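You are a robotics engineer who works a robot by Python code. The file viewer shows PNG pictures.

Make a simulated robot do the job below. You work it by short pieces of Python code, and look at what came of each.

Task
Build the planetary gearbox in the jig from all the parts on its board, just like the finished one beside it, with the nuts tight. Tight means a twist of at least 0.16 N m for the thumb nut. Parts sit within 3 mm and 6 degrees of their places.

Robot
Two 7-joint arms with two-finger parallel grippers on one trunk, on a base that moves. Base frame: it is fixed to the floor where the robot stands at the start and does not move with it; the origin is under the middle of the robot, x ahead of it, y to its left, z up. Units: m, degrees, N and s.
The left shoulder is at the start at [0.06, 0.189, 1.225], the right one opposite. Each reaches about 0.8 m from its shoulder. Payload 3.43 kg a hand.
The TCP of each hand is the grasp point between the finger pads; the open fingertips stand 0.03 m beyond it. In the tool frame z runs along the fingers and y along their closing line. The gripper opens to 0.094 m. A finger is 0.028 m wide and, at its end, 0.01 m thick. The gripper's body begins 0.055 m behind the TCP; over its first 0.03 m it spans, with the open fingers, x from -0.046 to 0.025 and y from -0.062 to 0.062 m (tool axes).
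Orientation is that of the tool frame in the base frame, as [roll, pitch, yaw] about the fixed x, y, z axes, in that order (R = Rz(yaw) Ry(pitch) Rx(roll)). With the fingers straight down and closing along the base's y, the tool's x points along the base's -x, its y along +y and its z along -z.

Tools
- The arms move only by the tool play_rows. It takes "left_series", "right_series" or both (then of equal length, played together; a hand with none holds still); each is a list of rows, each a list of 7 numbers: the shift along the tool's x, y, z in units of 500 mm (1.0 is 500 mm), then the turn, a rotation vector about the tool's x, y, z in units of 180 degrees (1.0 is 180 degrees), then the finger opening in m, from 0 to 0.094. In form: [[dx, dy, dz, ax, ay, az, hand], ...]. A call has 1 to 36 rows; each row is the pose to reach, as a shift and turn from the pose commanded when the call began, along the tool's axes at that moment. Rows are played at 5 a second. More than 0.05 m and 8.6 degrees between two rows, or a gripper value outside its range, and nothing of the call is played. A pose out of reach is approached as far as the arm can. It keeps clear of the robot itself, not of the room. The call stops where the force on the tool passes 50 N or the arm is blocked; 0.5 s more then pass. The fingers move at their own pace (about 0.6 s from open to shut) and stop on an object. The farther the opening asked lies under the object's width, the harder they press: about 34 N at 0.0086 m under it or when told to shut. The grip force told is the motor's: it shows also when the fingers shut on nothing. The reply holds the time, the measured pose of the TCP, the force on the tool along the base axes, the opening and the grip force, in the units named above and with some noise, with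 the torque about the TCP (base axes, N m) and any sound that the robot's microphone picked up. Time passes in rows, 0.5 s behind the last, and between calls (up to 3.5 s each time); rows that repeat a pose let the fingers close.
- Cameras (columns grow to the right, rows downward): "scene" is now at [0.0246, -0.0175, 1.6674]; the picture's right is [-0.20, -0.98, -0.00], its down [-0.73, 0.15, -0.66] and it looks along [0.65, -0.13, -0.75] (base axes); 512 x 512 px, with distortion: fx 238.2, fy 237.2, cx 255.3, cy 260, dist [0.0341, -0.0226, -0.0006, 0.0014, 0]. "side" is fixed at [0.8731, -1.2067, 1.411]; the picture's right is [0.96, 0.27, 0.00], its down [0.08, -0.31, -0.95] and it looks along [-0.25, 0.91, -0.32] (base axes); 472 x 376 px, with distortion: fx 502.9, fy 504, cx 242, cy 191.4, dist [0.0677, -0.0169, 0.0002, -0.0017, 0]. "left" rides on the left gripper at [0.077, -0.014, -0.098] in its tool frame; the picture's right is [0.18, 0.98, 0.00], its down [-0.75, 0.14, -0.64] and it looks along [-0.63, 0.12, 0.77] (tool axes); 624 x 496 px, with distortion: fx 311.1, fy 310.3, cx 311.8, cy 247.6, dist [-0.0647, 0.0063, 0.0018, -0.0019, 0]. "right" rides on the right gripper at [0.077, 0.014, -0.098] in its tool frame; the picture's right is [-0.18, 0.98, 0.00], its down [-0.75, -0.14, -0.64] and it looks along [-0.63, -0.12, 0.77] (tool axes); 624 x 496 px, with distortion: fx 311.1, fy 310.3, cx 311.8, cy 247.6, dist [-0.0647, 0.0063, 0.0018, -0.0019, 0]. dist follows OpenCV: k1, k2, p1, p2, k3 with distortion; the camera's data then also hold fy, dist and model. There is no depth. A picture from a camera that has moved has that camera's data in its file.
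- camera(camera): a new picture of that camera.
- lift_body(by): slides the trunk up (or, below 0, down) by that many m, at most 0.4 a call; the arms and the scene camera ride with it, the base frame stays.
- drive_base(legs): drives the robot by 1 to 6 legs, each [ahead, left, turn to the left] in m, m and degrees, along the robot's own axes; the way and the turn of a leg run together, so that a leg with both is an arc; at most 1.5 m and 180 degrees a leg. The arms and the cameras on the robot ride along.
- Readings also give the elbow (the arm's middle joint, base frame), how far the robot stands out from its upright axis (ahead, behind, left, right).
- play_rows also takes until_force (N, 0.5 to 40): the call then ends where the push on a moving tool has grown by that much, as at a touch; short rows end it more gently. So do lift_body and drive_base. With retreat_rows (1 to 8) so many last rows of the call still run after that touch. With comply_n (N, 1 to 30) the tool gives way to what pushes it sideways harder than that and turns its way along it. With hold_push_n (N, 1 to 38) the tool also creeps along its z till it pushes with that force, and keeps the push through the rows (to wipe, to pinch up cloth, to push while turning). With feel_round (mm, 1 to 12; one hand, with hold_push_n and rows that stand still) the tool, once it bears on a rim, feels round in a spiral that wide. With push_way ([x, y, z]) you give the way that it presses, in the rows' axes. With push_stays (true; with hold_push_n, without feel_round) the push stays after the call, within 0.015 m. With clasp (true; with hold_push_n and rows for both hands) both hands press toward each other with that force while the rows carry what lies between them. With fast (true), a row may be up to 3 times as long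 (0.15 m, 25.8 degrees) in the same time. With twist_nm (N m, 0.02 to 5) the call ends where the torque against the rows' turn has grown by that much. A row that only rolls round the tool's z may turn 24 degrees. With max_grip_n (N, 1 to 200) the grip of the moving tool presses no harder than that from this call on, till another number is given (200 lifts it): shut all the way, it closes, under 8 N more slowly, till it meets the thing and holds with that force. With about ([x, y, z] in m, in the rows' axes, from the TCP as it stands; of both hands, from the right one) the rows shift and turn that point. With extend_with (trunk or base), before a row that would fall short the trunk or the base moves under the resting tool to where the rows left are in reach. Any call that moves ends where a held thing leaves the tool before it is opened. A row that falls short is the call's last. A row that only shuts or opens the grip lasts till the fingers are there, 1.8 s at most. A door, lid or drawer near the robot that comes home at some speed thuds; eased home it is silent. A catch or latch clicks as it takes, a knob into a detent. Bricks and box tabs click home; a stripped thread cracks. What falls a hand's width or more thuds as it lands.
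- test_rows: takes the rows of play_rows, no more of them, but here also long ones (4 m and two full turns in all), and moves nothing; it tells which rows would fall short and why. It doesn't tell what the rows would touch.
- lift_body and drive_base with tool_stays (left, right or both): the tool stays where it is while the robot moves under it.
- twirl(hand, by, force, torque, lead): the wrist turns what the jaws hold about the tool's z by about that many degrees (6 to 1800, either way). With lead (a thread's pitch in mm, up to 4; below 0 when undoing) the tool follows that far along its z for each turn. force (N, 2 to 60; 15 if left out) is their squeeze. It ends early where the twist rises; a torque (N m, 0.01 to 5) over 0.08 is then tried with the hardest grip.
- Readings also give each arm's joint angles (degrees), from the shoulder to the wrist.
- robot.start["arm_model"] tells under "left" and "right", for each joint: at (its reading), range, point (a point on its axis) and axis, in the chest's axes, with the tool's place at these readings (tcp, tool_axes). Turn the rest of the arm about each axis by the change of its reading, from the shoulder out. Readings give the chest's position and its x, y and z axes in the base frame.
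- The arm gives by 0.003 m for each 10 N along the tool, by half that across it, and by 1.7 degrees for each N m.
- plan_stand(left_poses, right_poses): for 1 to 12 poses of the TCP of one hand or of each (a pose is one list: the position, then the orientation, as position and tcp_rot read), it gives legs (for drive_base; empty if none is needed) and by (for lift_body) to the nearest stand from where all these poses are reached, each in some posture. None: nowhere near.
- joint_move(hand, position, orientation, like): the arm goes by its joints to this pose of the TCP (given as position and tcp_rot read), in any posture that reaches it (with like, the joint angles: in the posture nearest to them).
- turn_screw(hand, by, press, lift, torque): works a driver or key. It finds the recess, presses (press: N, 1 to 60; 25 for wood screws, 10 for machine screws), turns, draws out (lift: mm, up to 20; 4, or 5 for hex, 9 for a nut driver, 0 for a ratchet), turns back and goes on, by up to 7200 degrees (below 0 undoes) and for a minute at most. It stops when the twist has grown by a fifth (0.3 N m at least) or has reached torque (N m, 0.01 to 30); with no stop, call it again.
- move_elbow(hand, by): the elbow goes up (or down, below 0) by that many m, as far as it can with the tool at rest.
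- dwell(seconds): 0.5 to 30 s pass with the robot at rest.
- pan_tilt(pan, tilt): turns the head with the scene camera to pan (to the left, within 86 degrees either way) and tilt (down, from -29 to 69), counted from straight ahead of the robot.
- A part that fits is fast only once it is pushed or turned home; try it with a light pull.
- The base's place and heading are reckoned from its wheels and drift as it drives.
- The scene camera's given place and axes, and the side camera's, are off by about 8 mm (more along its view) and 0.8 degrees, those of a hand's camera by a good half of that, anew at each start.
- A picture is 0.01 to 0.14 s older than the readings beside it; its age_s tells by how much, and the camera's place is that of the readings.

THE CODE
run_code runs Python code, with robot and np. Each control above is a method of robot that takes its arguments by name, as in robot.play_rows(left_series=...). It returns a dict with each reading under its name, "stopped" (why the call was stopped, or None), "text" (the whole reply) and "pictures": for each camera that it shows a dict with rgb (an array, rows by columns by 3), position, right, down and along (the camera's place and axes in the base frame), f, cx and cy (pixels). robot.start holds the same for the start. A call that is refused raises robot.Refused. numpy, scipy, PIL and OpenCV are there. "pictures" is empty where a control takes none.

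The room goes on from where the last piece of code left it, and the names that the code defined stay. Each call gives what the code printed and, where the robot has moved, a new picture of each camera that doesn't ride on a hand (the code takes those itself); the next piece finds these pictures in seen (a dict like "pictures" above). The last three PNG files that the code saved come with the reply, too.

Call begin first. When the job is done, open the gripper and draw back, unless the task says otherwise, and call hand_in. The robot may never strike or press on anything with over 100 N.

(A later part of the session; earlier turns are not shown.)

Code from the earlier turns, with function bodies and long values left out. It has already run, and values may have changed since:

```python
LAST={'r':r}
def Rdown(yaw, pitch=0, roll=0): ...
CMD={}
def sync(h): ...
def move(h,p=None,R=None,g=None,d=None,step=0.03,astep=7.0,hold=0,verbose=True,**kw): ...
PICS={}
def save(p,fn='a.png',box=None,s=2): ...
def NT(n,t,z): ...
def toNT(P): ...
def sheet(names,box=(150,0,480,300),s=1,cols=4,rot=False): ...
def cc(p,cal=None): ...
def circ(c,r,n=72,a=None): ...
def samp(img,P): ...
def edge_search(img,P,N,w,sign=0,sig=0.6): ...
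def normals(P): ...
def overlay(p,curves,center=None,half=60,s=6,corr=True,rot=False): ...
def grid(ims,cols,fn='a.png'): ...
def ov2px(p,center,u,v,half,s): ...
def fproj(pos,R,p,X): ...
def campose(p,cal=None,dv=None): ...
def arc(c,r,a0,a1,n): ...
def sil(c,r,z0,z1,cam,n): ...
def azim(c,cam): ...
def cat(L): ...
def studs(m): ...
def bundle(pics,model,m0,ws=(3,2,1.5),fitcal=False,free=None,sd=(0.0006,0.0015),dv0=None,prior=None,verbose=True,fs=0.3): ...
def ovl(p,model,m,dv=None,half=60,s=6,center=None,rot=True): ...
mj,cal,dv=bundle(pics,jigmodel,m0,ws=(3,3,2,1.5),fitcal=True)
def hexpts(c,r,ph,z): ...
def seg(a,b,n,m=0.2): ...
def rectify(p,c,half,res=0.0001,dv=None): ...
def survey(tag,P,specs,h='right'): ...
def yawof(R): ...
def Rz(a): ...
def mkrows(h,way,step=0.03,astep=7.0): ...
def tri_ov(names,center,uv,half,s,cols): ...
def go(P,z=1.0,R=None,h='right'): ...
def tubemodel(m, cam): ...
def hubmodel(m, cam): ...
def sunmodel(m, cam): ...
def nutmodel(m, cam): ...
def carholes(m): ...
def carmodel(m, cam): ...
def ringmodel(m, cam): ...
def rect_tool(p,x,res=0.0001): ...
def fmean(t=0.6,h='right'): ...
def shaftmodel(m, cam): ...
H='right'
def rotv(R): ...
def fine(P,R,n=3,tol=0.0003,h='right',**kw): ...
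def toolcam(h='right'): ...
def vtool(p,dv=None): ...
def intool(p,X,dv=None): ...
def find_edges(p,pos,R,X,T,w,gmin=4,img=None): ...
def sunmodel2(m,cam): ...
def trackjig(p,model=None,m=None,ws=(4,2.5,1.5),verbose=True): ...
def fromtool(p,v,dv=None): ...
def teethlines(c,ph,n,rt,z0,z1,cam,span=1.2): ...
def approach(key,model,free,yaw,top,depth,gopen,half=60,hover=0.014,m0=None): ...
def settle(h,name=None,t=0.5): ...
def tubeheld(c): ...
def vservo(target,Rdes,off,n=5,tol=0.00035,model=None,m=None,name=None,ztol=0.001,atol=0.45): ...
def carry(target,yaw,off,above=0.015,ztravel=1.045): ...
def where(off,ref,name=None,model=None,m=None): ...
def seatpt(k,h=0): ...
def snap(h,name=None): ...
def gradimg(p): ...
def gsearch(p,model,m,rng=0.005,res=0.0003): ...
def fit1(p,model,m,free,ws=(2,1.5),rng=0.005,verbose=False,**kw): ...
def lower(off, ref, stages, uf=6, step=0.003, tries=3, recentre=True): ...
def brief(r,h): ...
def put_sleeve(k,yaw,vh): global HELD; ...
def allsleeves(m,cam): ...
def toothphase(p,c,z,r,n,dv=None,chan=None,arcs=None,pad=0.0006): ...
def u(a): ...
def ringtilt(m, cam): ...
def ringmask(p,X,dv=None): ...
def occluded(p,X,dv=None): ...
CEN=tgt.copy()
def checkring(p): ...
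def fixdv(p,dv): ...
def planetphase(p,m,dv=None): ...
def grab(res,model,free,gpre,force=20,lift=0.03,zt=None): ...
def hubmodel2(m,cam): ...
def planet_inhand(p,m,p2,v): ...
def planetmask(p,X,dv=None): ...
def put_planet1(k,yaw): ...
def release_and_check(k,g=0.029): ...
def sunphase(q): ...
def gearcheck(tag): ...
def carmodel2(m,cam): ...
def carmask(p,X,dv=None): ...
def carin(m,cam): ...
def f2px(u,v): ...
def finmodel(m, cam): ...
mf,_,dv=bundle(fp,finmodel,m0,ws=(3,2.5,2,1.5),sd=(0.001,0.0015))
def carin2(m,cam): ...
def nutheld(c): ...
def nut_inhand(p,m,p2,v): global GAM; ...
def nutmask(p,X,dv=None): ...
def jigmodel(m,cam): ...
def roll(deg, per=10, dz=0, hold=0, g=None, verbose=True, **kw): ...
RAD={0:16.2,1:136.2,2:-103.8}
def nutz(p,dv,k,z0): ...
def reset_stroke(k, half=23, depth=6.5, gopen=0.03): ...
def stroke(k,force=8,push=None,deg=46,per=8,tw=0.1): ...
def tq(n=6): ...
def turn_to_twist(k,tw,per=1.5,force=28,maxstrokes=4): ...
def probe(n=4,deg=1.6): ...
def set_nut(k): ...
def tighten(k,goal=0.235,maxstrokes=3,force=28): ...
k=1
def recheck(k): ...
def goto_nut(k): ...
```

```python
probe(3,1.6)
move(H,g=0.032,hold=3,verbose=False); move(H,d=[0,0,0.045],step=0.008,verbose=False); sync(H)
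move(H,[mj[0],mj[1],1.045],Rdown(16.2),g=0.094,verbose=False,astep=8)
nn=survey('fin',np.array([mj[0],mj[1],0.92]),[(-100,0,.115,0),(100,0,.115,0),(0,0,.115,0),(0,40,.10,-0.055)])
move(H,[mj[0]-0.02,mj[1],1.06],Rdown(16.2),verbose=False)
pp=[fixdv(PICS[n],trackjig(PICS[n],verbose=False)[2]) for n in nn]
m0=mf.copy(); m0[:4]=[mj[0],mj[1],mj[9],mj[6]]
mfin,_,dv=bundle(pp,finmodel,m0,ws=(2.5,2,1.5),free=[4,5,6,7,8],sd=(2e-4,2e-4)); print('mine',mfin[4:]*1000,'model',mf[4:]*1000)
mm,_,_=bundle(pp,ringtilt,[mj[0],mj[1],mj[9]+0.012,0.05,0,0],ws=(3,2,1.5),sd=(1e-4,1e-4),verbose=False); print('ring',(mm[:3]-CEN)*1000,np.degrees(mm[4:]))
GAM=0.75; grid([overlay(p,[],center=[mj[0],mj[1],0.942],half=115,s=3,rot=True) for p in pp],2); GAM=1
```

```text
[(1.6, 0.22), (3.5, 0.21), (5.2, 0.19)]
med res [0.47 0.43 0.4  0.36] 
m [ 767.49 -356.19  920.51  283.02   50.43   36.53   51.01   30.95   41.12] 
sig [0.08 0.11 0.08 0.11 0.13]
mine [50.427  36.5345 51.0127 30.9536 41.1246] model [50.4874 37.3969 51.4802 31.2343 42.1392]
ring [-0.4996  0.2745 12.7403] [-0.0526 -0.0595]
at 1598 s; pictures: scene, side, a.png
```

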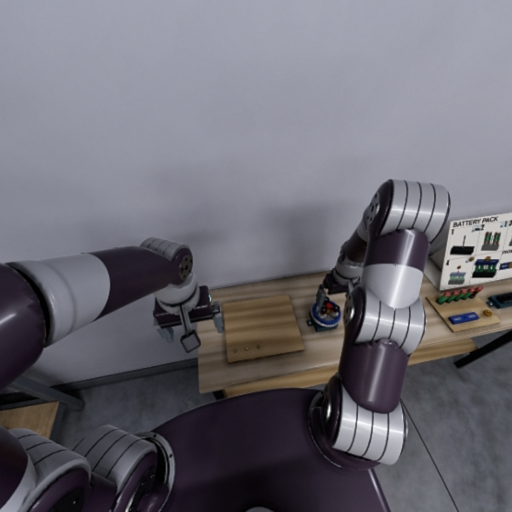

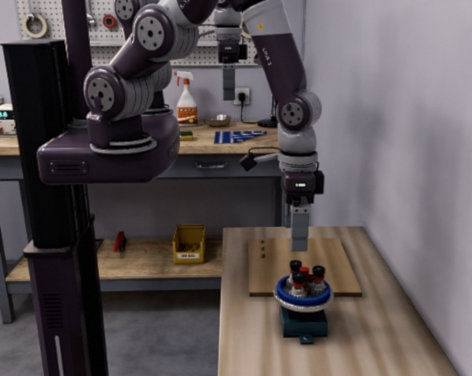

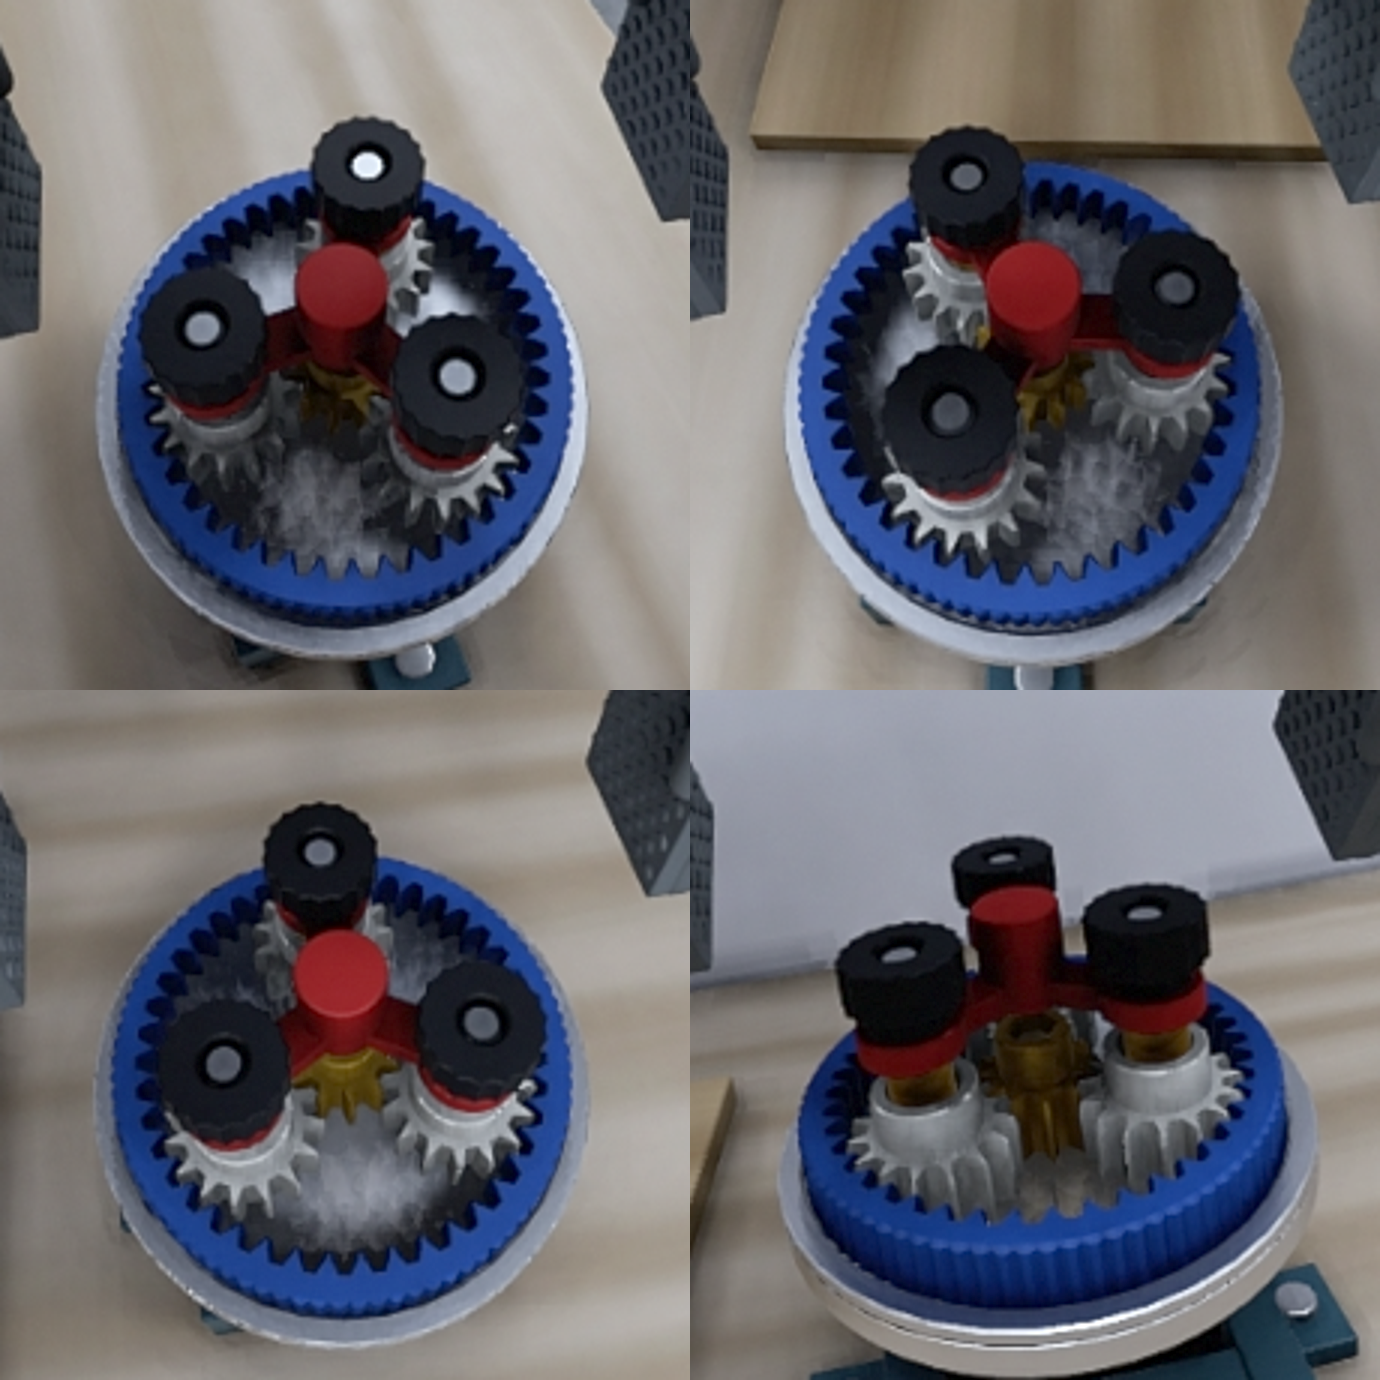

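```python
sync(H); move(H,d=[0,0,0.08],verbose=False); move(H,NT(0.55,-0.50,1.19),Rdown(16.8),g=0.094,hold=1)
r=robot.dwell(seconds=2); print(r['right_gripper_width'],r['left_gripper_width'])
save(robot.camera(camera='side')['pictures']['side'],'a.png',box=(220,200,400,360),s=5)
save(robot.camera(camera='scene')['pictures']['scene'],'b.png',box=(190,230,512,400),s=4)
```

```text
t1600.8 pos [ 0.6711 -0.3198  1.1892] rot [-179.9, -0.2, -163.1] F [-0.1, 0.3, 0.2] T [0.02, 0.02, -0.01] w 0.0938 ff 0.2
0.0938 0.094
at 1603 s; pictures: scene, side, a.png, b.png
```

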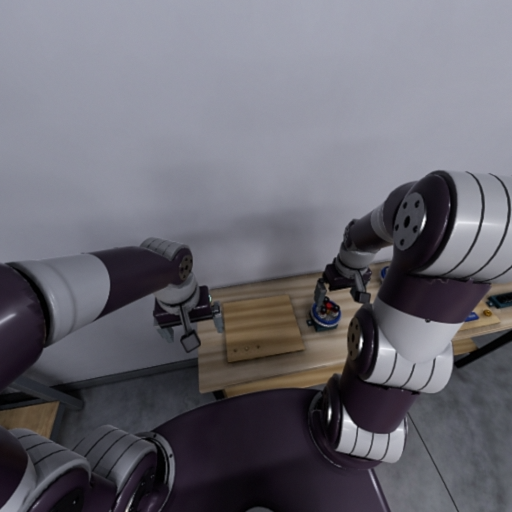

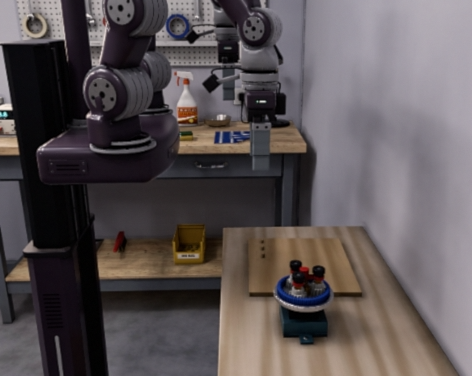

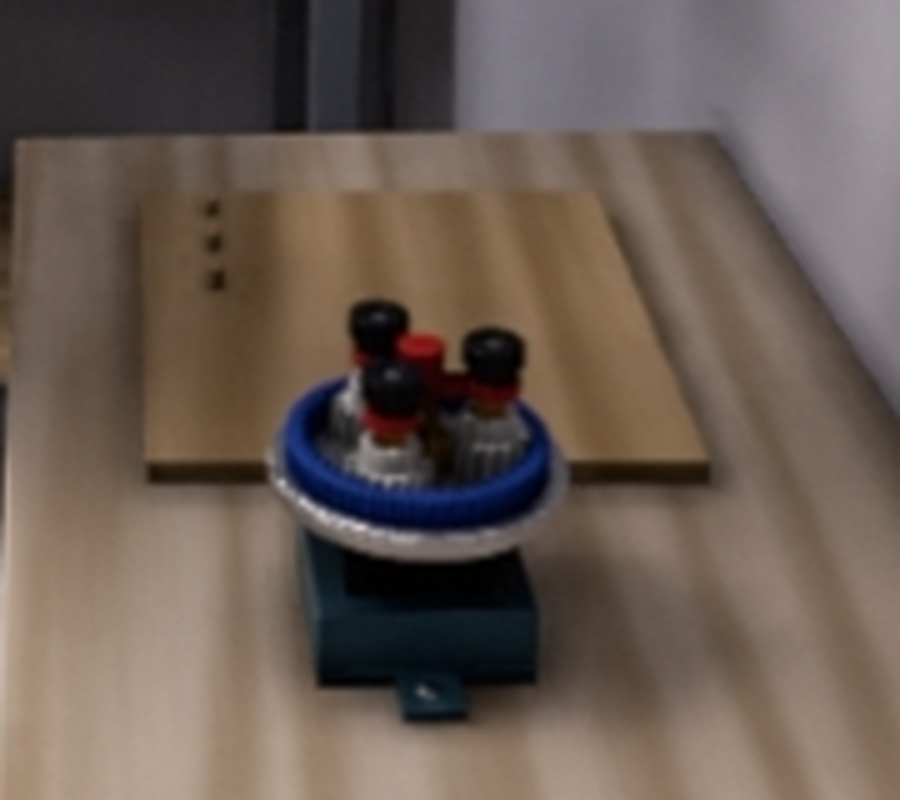

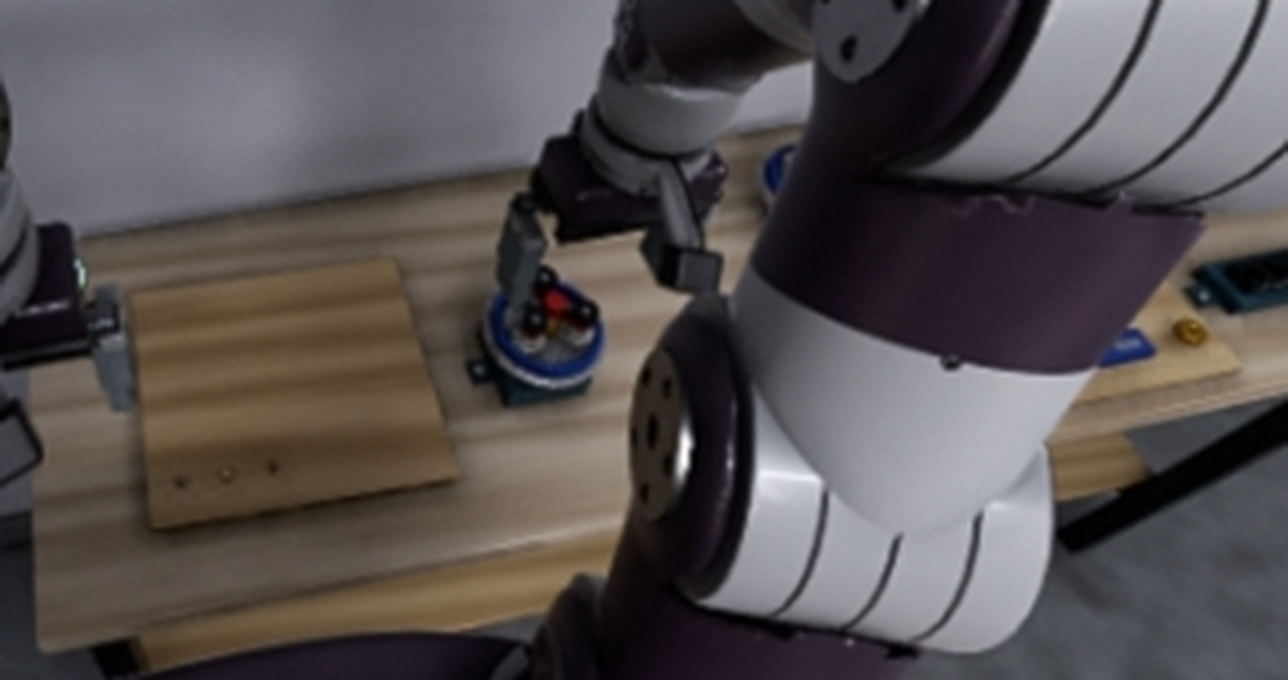

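Request:
hand_in()

```text
Handed in.
```

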